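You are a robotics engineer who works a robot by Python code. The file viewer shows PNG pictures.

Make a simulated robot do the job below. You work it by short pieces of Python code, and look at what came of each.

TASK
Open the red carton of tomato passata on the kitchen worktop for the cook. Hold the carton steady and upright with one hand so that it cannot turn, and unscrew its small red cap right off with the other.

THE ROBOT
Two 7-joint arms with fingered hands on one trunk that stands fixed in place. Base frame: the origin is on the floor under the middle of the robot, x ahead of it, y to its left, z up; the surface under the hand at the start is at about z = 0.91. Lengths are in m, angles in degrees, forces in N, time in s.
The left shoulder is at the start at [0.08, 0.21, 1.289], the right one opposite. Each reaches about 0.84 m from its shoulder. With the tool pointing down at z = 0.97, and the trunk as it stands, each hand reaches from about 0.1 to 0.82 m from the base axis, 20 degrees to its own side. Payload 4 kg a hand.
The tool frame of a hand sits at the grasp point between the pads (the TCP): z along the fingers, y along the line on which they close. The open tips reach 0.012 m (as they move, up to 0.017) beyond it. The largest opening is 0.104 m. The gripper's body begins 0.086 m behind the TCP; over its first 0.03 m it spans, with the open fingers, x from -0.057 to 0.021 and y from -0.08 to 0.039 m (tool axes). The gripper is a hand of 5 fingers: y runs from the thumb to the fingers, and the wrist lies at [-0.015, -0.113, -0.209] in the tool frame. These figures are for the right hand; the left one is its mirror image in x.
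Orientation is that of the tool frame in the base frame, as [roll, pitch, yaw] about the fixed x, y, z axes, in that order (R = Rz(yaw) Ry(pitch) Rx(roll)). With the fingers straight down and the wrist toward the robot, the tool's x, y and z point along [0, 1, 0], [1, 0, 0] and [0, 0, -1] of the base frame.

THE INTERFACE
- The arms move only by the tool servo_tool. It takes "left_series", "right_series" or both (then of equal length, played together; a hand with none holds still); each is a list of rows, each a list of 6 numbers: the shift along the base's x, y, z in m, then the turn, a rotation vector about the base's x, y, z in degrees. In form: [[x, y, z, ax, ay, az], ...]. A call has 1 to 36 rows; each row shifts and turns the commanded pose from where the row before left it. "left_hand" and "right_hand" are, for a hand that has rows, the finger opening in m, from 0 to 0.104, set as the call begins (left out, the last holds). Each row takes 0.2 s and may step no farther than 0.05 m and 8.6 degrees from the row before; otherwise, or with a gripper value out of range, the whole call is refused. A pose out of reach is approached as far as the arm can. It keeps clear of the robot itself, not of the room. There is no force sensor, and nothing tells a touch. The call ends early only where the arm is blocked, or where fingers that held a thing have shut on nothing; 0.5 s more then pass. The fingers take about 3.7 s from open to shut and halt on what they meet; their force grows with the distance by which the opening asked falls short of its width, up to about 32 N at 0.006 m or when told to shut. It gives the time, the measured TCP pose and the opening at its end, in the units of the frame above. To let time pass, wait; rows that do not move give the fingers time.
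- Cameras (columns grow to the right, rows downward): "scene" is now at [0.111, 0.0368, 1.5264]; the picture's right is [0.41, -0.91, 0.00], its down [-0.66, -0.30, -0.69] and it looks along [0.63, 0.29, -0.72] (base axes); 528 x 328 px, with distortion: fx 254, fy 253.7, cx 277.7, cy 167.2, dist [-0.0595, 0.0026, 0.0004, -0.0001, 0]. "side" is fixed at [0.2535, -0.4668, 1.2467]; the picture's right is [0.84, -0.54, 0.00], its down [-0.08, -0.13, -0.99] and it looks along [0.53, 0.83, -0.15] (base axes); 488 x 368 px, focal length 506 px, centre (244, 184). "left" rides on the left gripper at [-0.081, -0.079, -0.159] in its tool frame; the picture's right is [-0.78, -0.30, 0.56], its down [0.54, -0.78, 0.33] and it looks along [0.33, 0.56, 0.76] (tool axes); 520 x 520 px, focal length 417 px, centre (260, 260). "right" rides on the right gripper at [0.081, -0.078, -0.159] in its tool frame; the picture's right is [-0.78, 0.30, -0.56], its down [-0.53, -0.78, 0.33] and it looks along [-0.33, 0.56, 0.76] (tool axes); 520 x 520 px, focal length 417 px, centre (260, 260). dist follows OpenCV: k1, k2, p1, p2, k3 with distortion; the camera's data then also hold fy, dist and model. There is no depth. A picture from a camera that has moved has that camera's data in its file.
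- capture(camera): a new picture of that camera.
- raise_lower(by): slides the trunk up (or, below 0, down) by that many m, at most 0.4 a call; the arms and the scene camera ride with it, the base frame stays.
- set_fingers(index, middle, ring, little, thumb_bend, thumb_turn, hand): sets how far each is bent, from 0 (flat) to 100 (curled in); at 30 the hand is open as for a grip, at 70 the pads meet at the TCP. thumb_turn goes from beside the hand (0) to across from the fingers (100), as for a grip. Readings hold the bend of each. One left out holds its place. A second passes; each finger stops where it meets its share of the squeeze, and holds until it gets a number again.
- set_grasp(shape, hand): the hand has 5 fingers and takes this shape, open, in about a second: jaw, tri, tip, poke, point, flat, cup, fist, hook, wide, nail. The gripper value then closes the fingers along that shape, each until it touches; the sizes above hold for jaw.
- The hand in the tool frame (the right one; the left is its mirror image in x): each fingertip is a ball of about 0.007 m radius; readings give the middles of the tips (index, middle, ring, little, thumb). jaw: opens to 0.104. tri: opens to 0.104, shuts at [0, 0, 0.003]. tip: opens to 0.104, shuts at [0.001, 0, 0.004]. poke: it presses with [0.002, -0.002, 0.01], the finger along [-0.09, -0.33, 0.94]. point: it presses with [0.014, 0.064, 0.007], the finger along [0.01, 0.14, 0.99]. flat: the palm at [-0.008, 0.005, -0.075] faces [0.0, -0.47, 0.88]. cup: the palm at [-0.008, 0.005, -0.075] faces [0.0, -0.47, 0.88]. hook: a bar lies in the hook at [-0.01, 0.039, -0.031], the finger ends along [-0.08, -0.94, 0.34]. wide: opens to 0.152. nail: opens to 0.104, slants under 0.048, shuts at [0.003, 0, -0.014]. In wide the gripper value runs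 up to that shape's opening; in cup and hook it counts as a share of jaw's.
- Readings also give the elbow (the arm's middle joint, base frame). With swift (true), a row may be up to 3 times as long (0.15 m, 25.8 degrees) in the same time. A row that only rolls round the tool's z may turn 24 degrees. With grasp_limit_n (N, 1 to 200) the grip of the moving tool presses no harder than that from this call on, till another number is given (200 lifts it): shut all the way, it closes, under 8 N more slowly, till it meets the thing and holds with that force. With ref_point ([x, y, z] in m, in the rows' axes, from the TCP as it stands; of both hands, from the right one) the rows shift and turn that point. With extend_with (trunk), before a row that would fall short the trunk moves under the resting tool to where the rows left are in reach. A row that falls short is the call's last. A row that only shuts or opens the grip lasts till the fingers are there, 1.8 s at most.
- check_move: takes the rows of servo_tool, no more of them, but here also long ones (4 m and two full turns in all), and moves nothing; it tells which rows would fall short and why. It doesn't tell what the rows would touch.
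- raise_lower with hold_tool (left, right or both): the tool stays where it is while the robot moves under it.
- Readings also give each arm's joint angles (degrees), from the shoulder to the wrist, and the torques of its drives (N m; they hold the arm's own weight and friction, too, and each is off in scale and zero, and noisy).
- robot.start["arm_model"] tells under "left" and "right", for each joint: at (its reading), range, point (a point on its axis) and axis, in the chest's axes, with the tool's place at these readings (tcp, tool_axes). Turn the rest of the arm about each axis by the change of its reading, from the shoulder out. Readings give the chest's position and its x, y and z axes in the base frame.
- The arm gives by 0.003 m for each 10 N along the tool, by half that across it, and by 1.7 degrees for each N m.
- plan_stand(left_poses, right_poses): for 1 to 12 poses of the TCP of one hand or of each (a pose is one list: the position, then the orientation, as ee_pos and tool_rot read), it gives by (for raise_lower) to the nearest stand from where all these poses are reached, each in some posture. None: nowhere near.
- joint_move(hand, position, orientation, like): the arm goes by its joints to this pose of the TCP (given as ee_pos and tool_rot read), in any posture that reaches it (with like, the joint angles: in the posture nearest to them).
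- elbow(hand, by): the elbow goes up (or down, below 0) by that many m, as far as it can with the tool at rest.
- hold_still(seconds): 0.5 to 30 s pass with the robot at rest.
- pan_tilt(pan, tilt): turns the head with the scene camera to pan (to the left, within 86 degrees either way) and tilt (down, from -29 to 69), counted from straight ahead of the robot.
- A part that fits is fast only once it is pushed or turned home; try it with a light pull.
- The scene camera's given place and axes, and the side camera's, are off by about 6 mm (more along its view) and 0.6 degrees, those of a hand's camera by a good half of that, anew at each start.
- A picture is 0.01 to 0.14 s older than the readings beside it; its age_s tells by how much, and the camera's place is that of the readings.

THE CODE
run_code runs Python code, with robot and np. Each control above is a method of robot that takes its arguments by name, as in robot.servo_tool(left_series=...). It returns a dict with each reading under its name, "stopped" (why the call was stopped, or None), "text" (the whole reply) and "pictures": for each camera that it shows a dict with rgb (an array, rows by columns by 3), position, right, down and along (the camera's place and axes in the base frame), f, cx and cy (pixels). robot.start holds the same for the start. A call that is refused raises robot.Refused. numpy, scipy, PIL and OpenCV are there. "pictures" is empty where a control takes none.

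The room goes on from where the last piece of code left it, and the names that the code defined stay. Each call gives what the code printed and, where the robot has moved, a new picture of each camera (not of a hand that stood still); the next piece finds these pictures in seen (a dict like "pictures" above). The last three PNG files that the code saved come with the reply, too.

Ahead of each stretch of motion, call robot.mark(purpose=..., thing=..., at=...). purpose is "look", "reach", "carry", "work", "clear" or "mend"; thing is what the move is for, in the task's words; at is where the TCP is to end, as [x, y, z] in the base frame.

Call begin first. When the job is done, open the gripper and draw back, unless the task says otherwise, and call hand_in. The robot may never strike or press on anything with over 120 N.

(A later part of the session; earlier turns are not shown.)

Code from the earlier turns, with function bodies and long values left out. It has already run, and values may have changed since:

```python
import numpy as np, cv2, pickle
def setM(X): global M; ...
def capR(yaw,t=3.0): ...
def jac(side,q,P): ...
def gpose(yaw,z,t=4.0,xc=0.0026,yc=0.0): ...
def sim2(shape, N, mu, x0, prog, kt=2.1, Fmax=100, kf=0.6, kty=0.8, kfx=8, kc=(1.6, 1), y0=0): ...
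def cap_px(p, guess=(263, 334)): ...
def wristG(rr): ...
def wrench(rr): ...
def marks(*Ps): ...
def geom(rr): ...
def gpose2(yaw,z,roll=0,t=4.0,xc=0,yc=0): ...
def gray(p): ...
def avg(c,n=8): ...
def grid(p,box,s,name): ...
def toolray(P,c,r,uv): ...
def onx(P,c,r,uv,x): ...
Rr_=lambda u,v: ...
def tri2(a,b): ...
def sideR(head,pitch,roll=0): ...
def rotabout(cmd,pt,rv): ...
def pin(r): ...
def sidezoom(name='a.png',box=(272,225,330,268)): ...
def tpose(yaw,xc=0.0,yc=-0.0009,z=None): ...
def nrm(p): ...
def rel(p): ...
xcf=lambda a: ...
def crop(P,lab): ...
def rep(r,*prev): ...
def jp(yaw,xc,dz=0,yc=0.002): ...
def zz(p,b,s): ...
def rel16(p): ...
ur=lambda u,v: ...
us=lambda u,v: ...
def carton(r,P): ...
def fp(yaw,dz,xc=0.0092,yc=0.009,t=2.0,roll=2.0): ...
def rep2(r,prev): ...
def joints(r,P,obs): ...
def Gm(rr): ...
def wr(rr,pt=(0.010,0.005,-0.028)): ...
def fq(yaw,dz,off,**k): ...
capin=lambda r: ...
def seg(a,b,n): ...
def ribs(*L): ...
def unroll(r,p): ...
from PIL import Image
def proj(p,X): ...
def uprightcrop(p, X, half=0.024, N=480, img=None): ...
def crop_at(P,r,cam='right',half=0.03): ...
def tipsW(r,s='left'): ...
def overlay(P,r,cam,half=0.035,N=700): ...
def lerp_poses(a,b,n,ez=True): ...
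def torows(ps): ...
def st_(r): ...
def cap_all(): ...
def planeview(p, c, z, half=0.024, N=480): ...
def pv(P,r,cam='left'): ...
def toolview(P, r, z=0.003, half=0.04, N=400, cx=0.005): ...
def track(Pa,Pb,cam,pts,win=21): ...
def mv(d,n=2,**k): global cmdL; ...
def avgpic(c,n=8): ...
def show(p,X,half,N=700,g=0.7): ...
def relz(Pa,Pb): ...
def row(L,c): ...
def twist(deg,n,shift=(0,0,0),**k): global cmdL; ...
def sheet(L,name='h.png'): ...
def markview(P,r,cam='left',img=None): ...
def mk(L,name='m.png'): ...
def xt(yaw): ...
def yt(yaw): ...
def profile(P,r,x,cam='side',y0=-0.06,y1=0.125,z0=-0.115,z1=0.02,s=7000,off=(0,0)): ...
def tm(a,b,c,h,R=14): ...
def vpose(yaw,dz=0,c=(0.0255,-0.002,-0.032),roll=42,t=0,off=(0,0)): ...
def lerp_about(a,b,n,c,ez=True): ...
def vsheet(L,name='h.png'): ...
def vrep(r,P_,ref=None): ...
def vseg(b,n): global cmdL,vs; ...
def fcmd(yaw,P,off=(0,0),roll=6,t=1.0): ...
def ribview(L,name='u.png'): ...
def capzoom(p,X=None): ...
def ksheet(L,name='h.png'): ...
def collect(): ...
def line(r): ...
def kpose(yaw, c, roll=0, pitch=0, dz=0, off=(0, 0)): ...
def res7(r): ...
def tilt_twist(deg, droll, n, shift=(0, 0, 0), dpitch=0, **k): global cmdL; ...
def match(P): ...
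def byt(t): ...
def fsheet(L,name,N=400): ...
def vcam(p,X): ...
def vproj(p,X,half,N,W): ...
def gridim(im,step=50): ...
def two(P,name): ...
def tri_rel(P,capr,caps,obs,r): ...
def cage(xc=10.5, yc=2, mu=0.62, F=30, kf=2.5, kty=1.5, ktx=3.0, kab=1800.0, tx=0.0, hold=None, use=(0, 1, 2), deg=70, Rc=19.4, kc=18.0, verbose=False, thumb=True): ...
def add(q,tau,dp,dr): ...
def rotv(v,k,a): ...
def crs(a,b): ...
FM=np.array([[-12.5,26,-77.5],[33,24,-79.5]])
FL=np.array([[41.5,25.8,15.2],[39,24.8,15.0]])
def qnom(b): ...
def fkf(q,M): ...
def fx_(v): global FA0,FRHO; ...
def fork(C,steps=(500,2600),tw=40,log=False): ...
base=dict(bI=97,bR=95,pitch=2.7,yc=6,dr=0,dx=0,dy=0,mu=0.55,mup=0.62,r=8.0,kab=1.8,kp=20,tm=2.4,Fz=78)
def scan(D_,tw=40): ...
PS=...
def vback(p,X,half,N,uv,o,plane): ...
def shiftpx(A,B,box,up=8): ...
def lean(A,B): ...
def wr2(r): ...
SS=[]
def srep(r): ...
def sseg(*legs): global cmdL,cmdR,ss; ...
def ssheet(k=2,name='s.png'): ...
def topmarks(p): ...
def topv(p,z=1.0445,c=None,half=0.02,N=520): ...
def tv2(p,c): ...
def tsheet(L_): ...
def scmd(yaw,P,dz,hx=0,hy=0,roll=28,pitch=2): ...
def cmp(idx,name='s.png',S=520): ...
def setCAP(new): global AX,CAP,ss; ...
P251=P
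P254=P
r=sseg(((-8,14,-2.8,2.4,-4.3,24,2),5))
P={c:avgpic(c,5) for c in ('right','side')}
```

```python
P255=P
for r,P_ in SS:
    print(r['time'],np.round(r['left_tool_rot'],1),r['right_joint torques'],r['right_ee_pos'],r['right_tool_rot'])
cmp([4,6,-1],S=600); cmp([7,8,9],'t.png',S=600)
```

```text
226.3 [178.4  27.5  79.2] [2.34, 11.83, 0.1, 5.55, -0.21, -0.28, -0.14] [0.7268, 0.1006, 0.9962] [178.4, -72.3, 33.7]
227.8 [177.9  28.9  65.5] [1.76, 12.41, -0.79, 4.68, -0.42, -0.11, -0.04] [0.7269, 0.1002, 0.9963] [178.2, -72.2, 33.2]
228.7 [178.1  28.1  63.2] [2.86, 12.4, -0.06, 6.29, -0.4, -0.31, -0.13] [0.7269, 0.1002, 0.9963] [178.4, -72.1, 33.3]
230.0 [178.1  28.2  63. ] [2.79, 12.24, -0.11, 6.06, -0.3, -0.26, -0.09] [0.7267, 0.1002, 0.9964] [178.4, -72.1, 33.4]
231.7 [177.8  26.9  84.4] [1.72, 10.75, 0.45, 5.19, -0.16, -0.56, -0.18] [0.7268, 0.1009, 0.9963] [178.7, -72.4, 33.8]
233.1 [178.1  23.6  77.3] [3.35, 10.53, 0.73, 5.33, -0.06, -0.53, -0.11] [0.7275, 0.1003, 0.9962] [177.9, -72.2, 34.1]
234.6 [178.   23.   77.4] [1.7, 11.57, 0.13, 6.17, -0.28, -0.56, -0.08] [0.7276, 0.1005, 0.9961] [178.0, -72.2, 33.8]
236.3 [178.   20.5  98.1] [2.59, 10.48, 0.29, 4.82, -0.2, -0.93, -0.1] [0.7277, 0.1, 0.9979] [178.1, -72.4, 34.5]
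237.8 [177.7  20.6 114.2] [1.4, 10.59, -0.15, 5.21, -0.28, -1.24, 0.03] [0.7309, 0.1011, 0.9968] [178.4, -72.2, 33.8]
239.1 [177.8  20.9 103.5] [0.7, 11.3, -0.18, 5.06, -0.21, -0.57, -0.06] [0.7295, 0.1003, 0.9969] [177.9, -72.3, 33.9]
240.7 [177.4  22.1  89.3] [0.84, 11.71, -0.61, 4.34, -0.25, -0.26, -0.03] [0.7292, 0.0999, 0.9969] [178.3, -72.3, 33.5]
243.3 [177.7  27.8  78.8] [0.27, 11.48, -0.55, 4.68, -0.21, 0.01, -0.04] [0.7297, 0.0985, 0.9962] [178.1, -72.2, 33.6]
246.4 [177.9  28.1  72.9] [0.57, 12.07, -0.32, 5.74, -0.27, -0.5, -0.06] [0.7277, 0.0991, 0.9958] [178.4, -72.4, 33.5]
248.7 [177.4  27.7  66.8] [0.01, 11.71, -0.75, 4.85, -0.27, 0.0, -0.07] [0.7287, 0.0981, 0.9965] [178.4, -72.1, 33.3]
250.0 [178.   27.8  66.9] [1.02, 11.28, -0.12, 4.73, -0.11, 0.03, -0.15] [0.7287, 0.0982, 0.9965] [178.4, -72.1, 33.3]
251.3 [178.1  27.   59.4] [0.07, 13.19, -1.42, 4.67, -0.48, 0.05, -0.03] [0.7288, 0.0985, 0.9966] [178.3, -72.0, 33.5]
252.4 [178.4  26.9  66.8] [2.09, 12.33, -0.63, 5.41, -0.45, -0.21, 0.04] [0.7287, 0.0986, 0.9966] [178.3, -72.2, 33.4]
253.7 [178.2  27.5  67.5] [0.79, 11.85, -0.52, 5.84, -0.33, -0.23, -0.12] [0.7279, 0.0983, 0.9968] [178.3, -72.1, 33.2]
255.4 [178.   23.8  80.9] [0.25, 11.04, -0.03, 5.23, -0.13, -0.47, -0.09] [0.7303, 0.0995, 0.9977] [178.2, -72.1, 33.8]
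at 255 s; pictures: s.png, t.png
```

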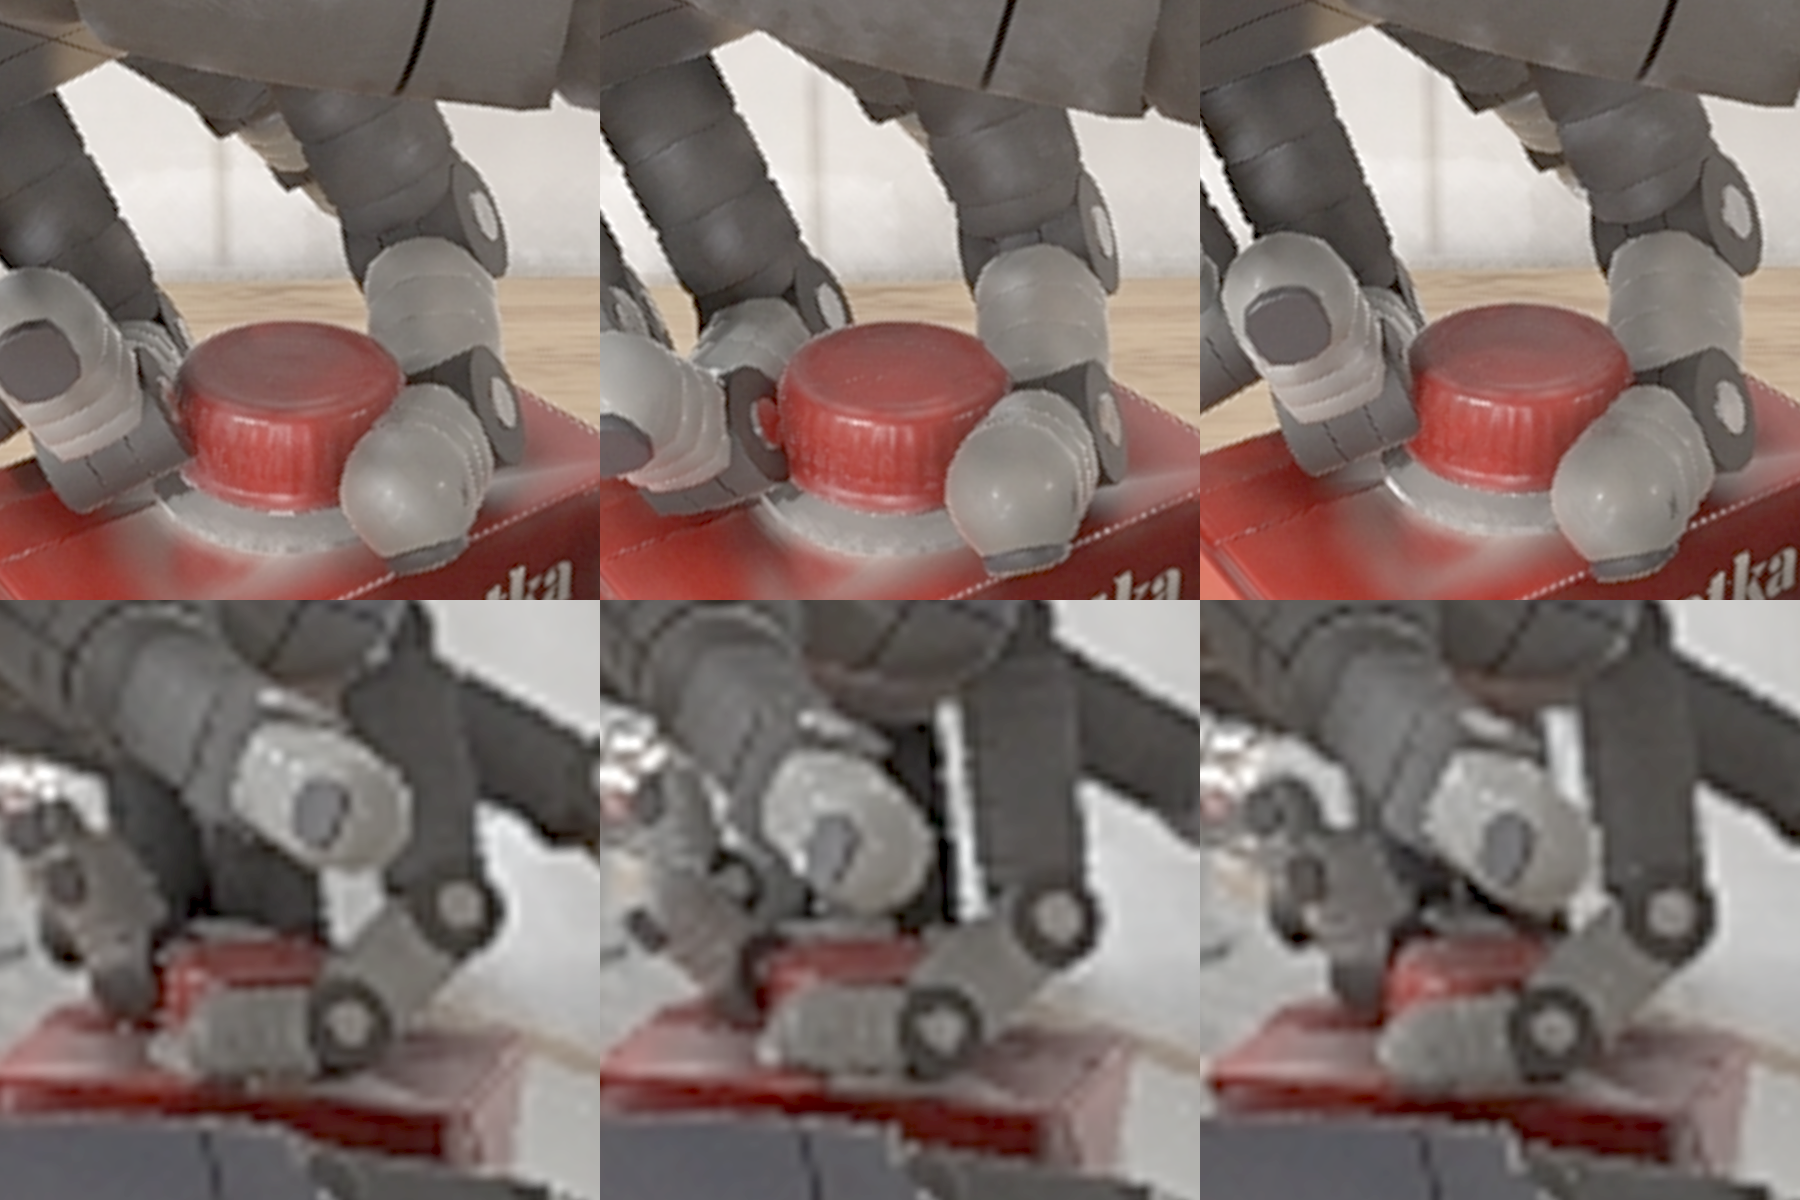

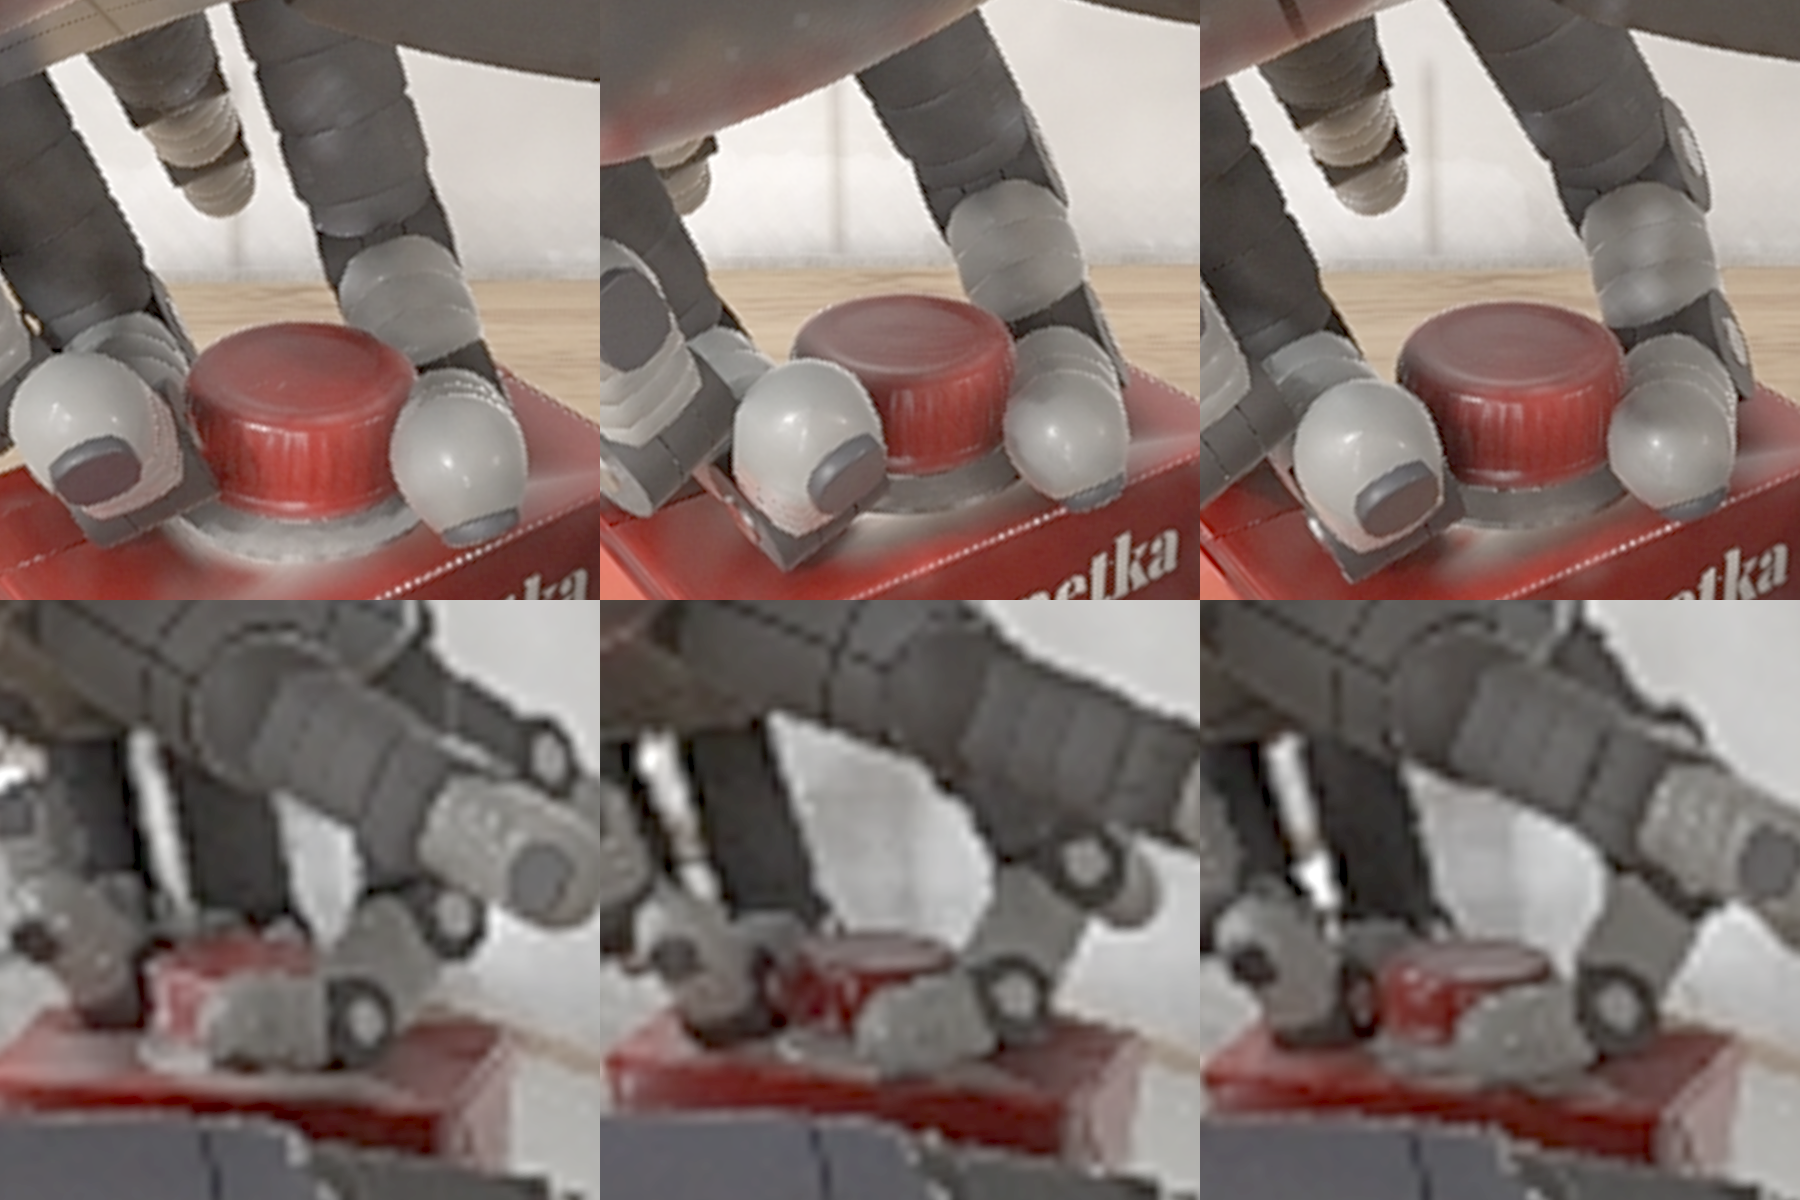

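```python
print(FM,FL)
for bi,br in ((85,100),(85,95),(84,92),(83,90),(82,88)):
    Pj=fkf(qnom(np.array([[bi,br]],float)),FM[None])[0][0]
    print(bi,br,'I',Pj[0].round(1).tolist(),'R',Pj[1].round(1).tolist())
```

```text
[[-10.0721  26.     -77.5   ]
 [ 29.6824  24.     -79.5   ]] [[41.5 25.8 15.2]
 [39.  24.8 15. ]]
85 100 I [[-10.1, 26.0, -77.5], [-9.2, 20.9, -36.3], [-6.0, -1.6, -24.2], [-3.9, -16.4, -27.1]] R [[29.7, 24.0, -79.5], [29.4, 18.0, -41.0], [25.3, -5.8, -46.6], [25.2, -4.7, -61.6]]
85 95 I [[-10.1, 26.0, -77.5], [-9.2, 20.9, -36.3], [-6.0, -1.6, -24.2], [-3.9, -16.4, -27.1]] R [[29.7, 24.0, -79.5], [29.4, 18.4, -40.9], [25.4, -6.1, -40.7], [24.1, -11.9, -54.4]]
84 92 I [[-10.1, 26.0, -77.5], [-9.2, 21.0, -36.3], [-6.1, -0.9, -23.1], [-4.0, -15.9, -24.6]] R [[29.7, 24.0, -79.5], [29.5, 18.6, -40.9], [25.5, -5.6, -37.1], [23.7, -15.1, -48.5]]
83 90 I [[-10.1, 26.0, -77.5], [-9.2, 21.1, -36.3], [-6.2, -0.2, -22.1], [-4.1, -15.2, -22.1]] R [[29.7, 24.0, -79.5], [29.5, 18.8, -40.9], [25.7, -4.9, -34.7], [23.6, -16.4, -44.1]]
82 88 I [[-10.1, 26.0, -77.5], [-9.2, 21.2, -36.3], [-6.3, 0.6, -21.0], [-4.2, -14.4, -19.6]] R [[29.7, 24.0, -79.5], [29.5, 18.9, -40.8], [25.8, -4.1, -32.4], [23.5, -17.2, -39.4]]
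at 255 s; pictures: none, as the robot has not moved
```

```python
print(base); print(PS[:3],len(PS))
# cap centre from right-camera top view and side picture
for i in (4,6,7,-1):
    r,P_=SS[i]
    im=topv(P_['right'])[0]
    print(r['time'],P_['right']['position'])
Image.fromarray(np.hstack([gridim(topv(SS[i][1]['right'])[0]) for i in (4,7,-1)])).save('a.png')
```

```text
{'bI': 97, 'bR': 95, 'pitch': 2.7, 'yc': 6, 'dr': 0, 'dx': 0, 'dy': 0, 'mu': 0.55, 'mup': 0.62, 'r': 8.0, 'kab': 1.8, 'kp': 20, 'tm': 2.4, 'Fz': 78}
[{'r': 7.363003787170283, 'kab': 2.910834653386684, 'kp': 16.30655380351414, 'tm': 3.148649447137244, 'dr': 1.3580338000096766, 'dx': 0.35709965789120907, 'dy': -0.6980392059683708, 'mu': 0.5522997840922903}, {'r': 7.404553056440365, 'kab': 1.249606403837523, 'kp': 26.056209738796905, 'tm': 2.7381433132192785, 'dr': -1.1046811305025004, 'dx': -0.13032795839444222, 'dy': -0.6267551064839718, 'mu': 0.5633744723701628}, {'r': 6.947445866971881, 'kab': 1.9256033756048327, 'kp': 17.255283850818394, 'tm': 2.46231334044185, 'dr': 0.012213270777515262, 'dx': -0.22048232423949635, 'dy': 1.6822829587176695, 'mu': 0.6951842999503096}] 10
231.7 [0.5798 0.1001 1.121 ]
234.6 [0.5791 0.1011 1.121 ]
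236.3 [0.578  0.0986 1.1214]
255.4 [0.5808 0.0987 1.1219]
at 255 s; pictures: a.png
```

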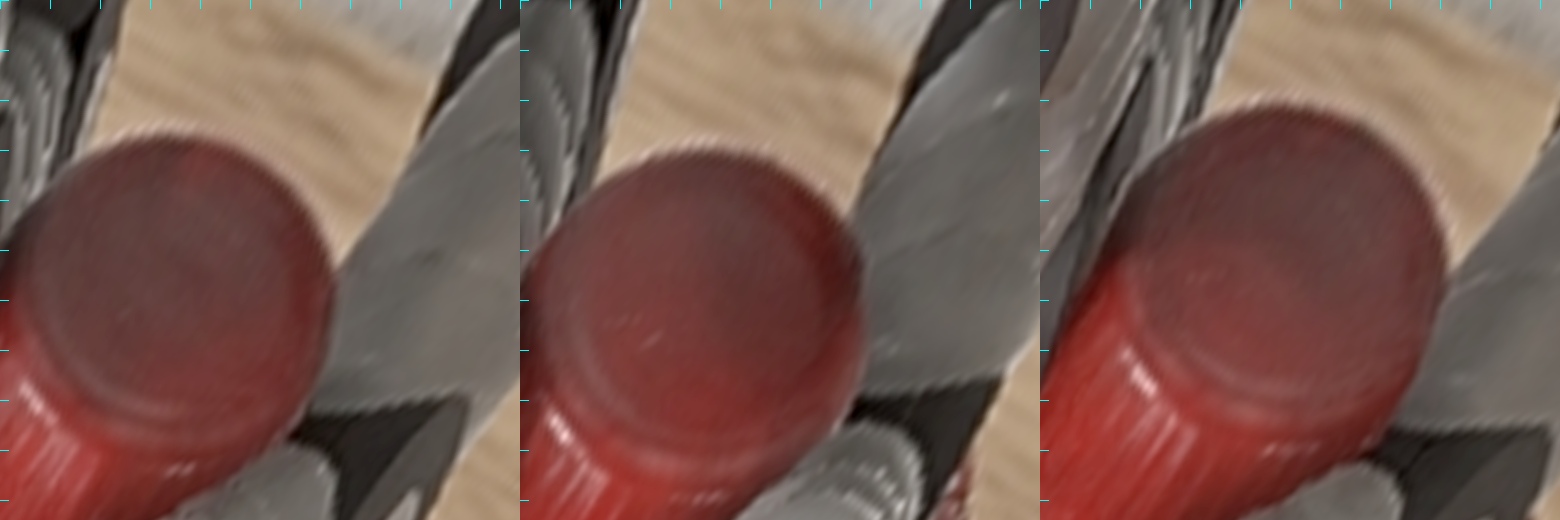

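```python
r=robot.set_fingers(hand='left',ring=90); st_(r); srep(r)
P={c:avgpic(c,5) for c in ('right','side')}
two(P,'a.png'); cmp([6,-2,-1],S=600); tsheet([P254['right'],P255['right'],P['right']])
```

```text
256.7 None fingers w 0.0829 [0.7212, 0.0781, 1.0173] [177.9, 23.3, 81.6] [83, 2, 91, 100, 33, 30] I [  0.8 -12.6 -22.5] M [ 11.2 103.9 -17.5] R [ 24.3 -12.  -47.7] T [-91.5 -43.3 -39.3] {'fw': 8.7, 'lf': -8.3, 'Fz': -21.1, 'M': [-0.17, 0.04], 'T': 0.25}
   mid-CAP [-6.9  5.2 -1.2] W [ 15.98  -1.73 -23.27  -0.01   0.    -0.18] [  0.26 -10.73  -2.25  -8.29  -1.94  -0.17  -0.29] [ 0.001 -0.015  0.009 -0.581  0.395  0.712]
   R [0.7298, 0.0987, 0.9966] [-0.55 -0.35  0.85] [-0.64, 10.79, -0.28, 5.36, -0.22, -0.52, -0.13] [-0.0003, 0.0016, 1.2917] foot ([2.25, -0.12], 0.91) top ([2.88, -0.12], 0.84)
at 257 s; pictures: scene, side, a.png, s.png, m.png
```

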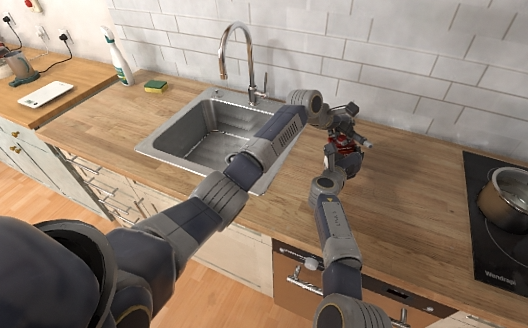

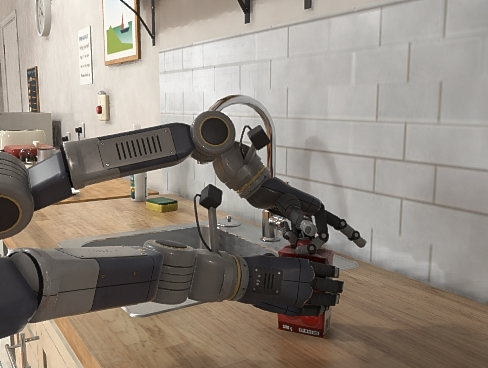

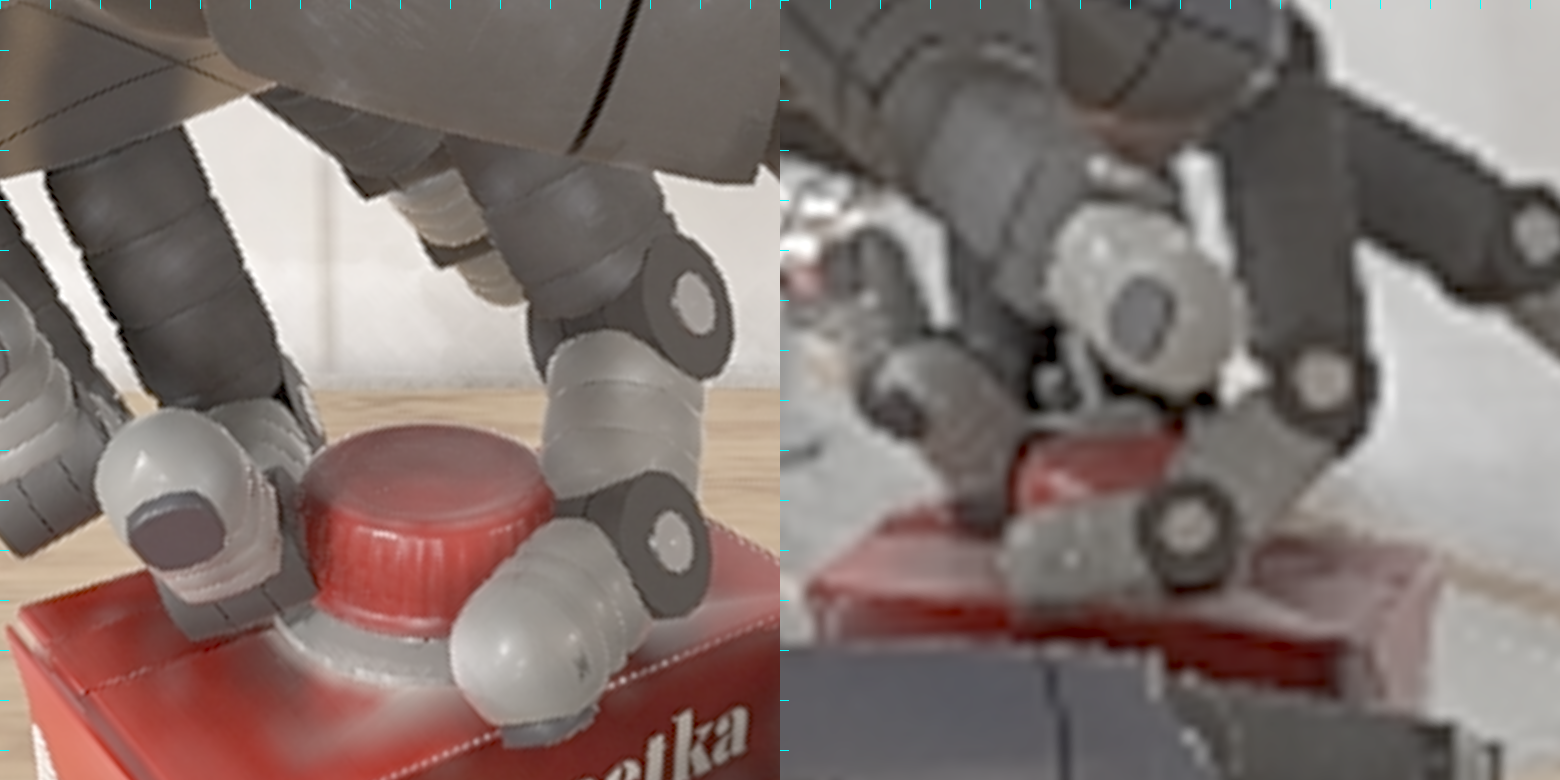

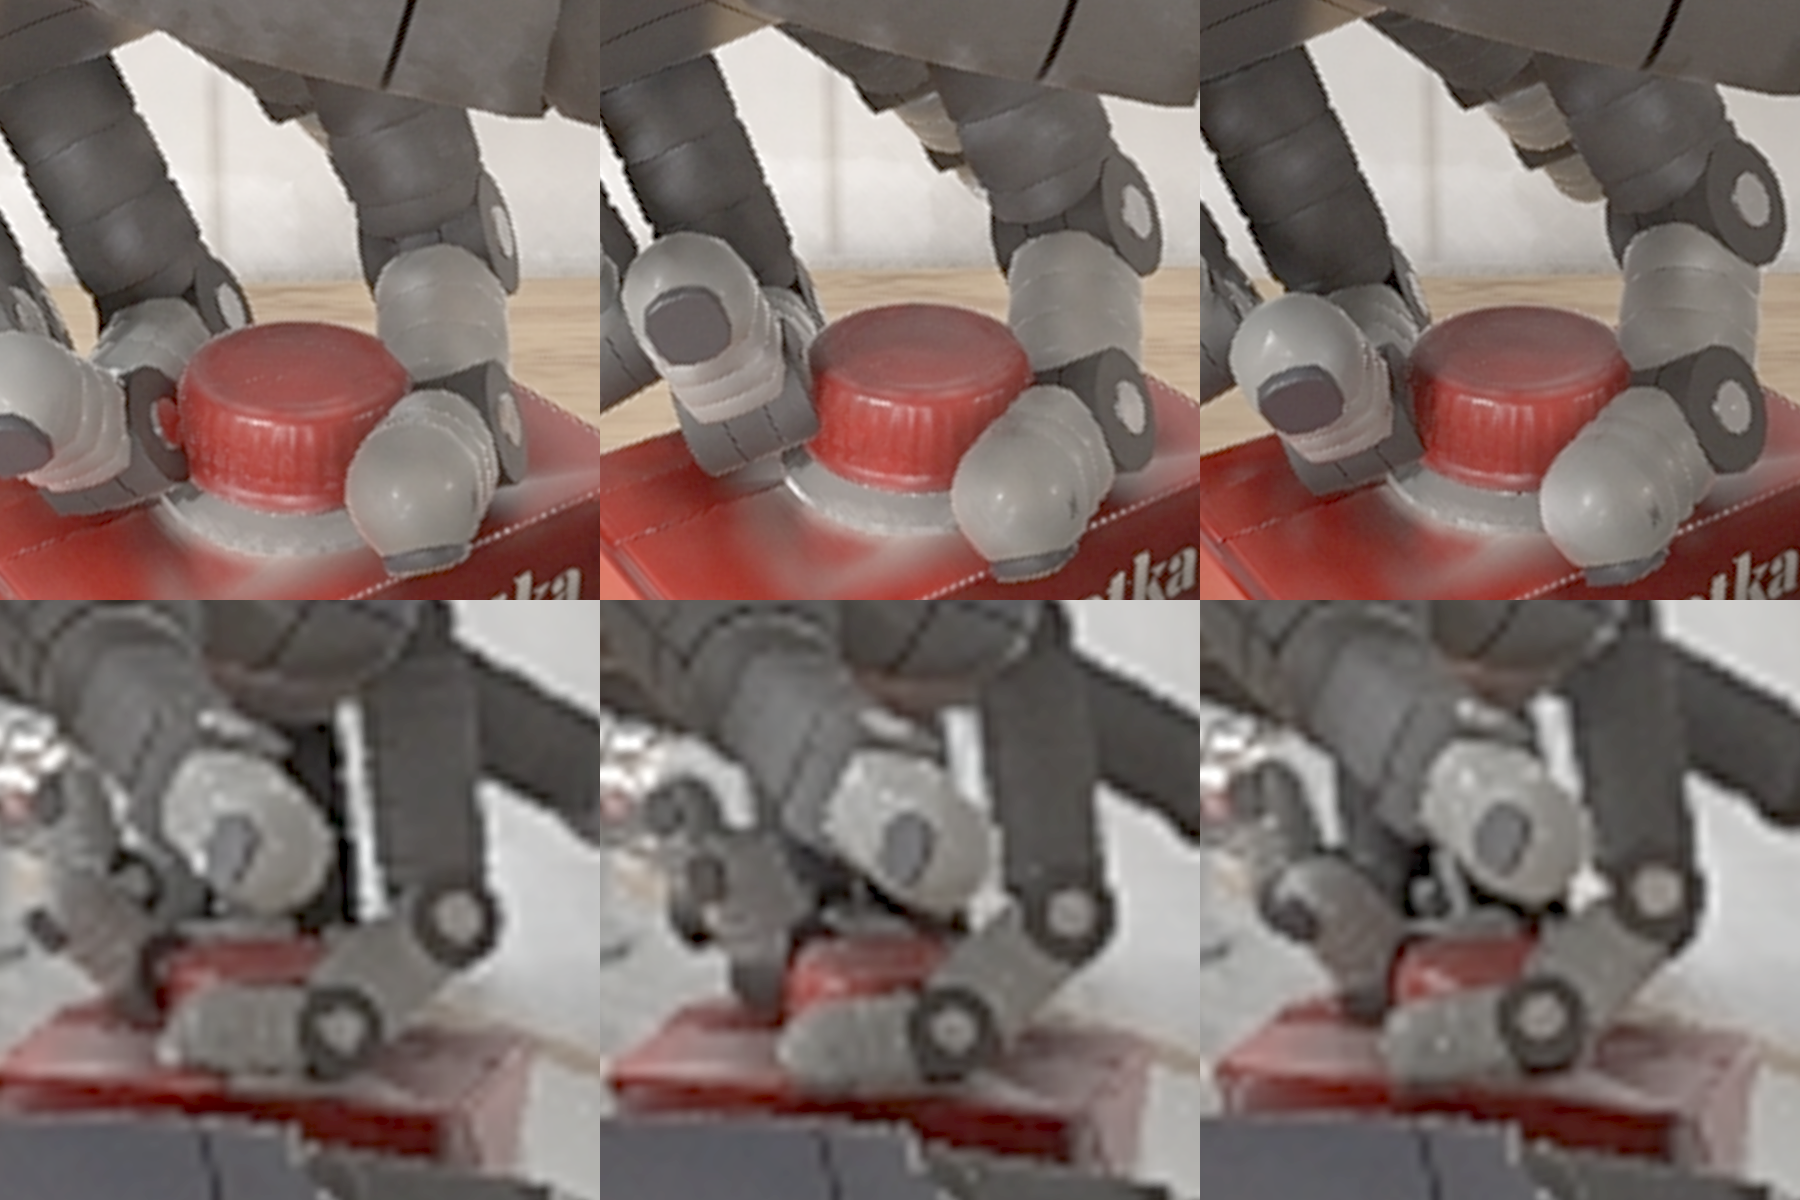

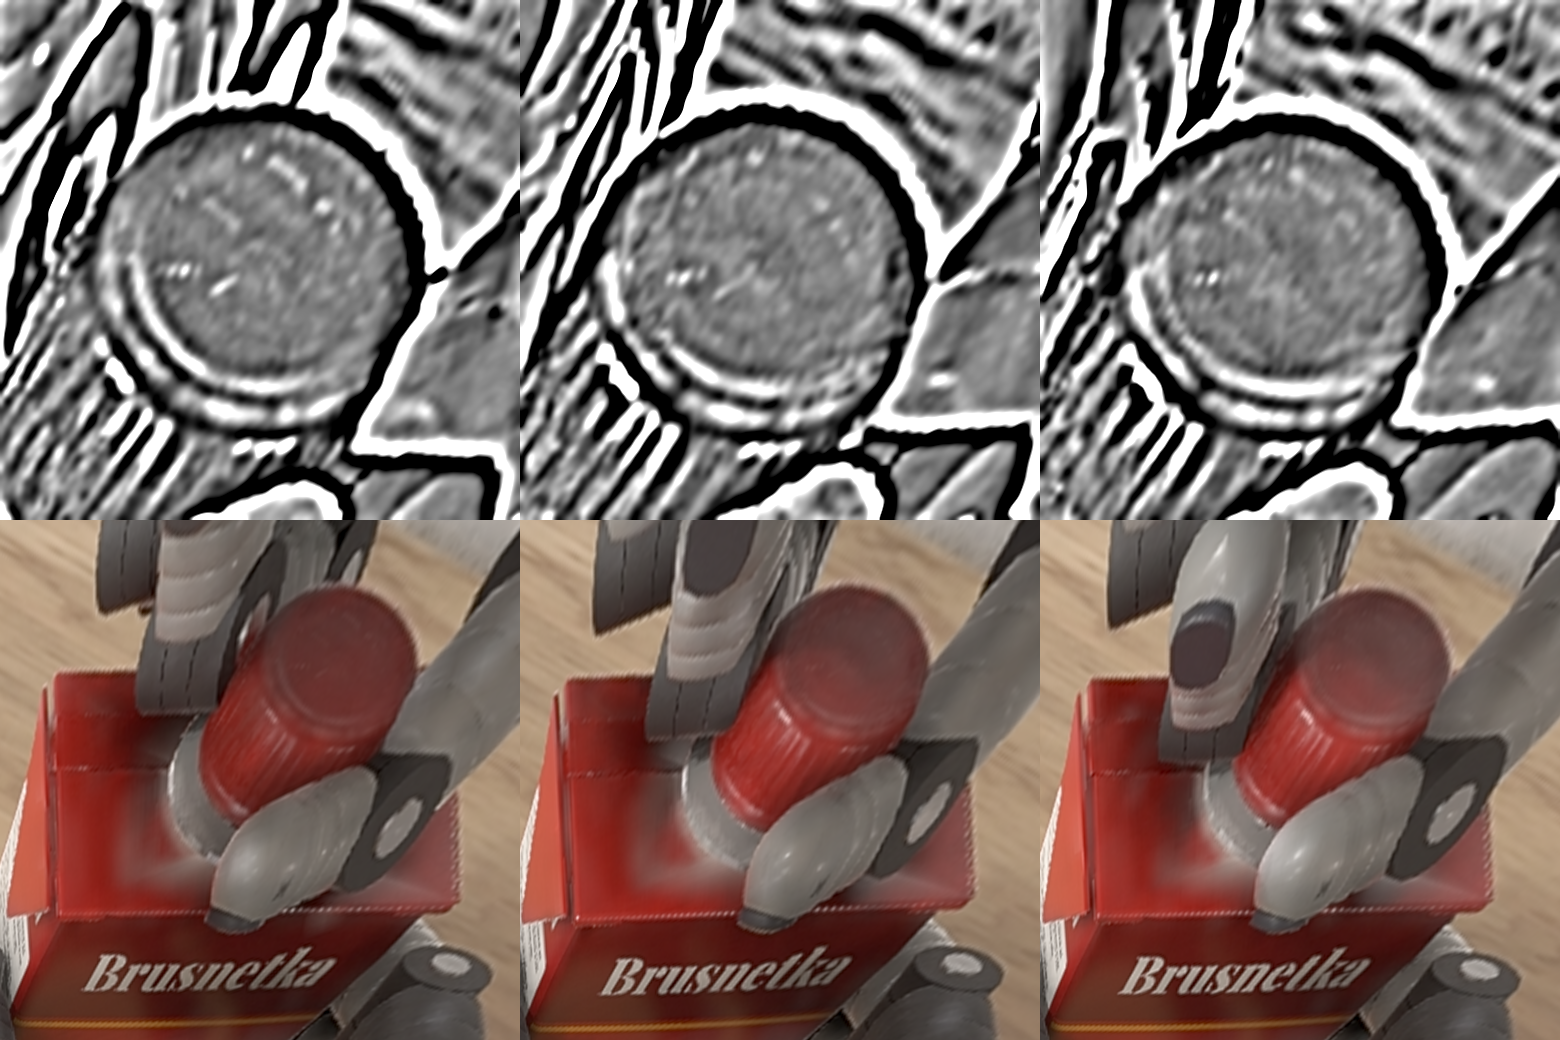

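```python
P257=P
setCAP([0.7300,0.0957,1.0465])
robot.mark(purpose='work',thing='red cap',at=[float(v) for v in scmd(10,12,-0.4,3.8,-7,21.5,2)[0]])
r=sseg(((-2,13,-1.2,3.6,-7.2,23,2),2),((10,12,-0.4,3.8,-7,21.5,2),3))
P={c:avgpic(c,5) for c in ('right','side')}
two(P,'a.png'); cmp([7,-2,-1],S=600); tsheet([P254['right'],P257['right'],P['right']])
```

```text
ss [-8.   14.   -2.8   2.56 -5.33 24.    2.  ] continuity [0. 0. 0.]
258.2 None fingers w 0.0829 [0.7276, 0.0771, 1.0157] [178.2, 20.6, 99.1] [84, 2, 91, 100, 33, 30] I [  1.1 -14.1 -23.9] M [ 11.2 103.9 -17.5] R [ 26.1 -11.8 -47.5] T [-91.5 -43.3 -39.3] {'fw': 7.2, 'lf': -6.0, 'Fz': -15.7, 'M': [-0.1, 0.04], 'T': 0.44}
   mid-CAP [-8.1  2.4 -1.7] W [ 11.18  -0.34 -16.8    0.01   0.     0.11] [ 0.75 -8.12 -0.95 -6.3  -0.91 -0.68 -0.  ] [ 0.005 -0.014  0.008 -0.665  0.172  0.727]
   R [0.7297, 0.0983, 0.9966] [-0.41 -0.5   1.15] [-0.62, 10.77, -0.35, 4.83, -0.1, -0.32, -0.08] [0.0011, 0.0021, 1.2896] foot ([3.0, 0.12], 0.93) top ([2.88, 0.12], 0.82)
at 258 s; pictures: scene, left, side, a.png, s.png, m.png
```

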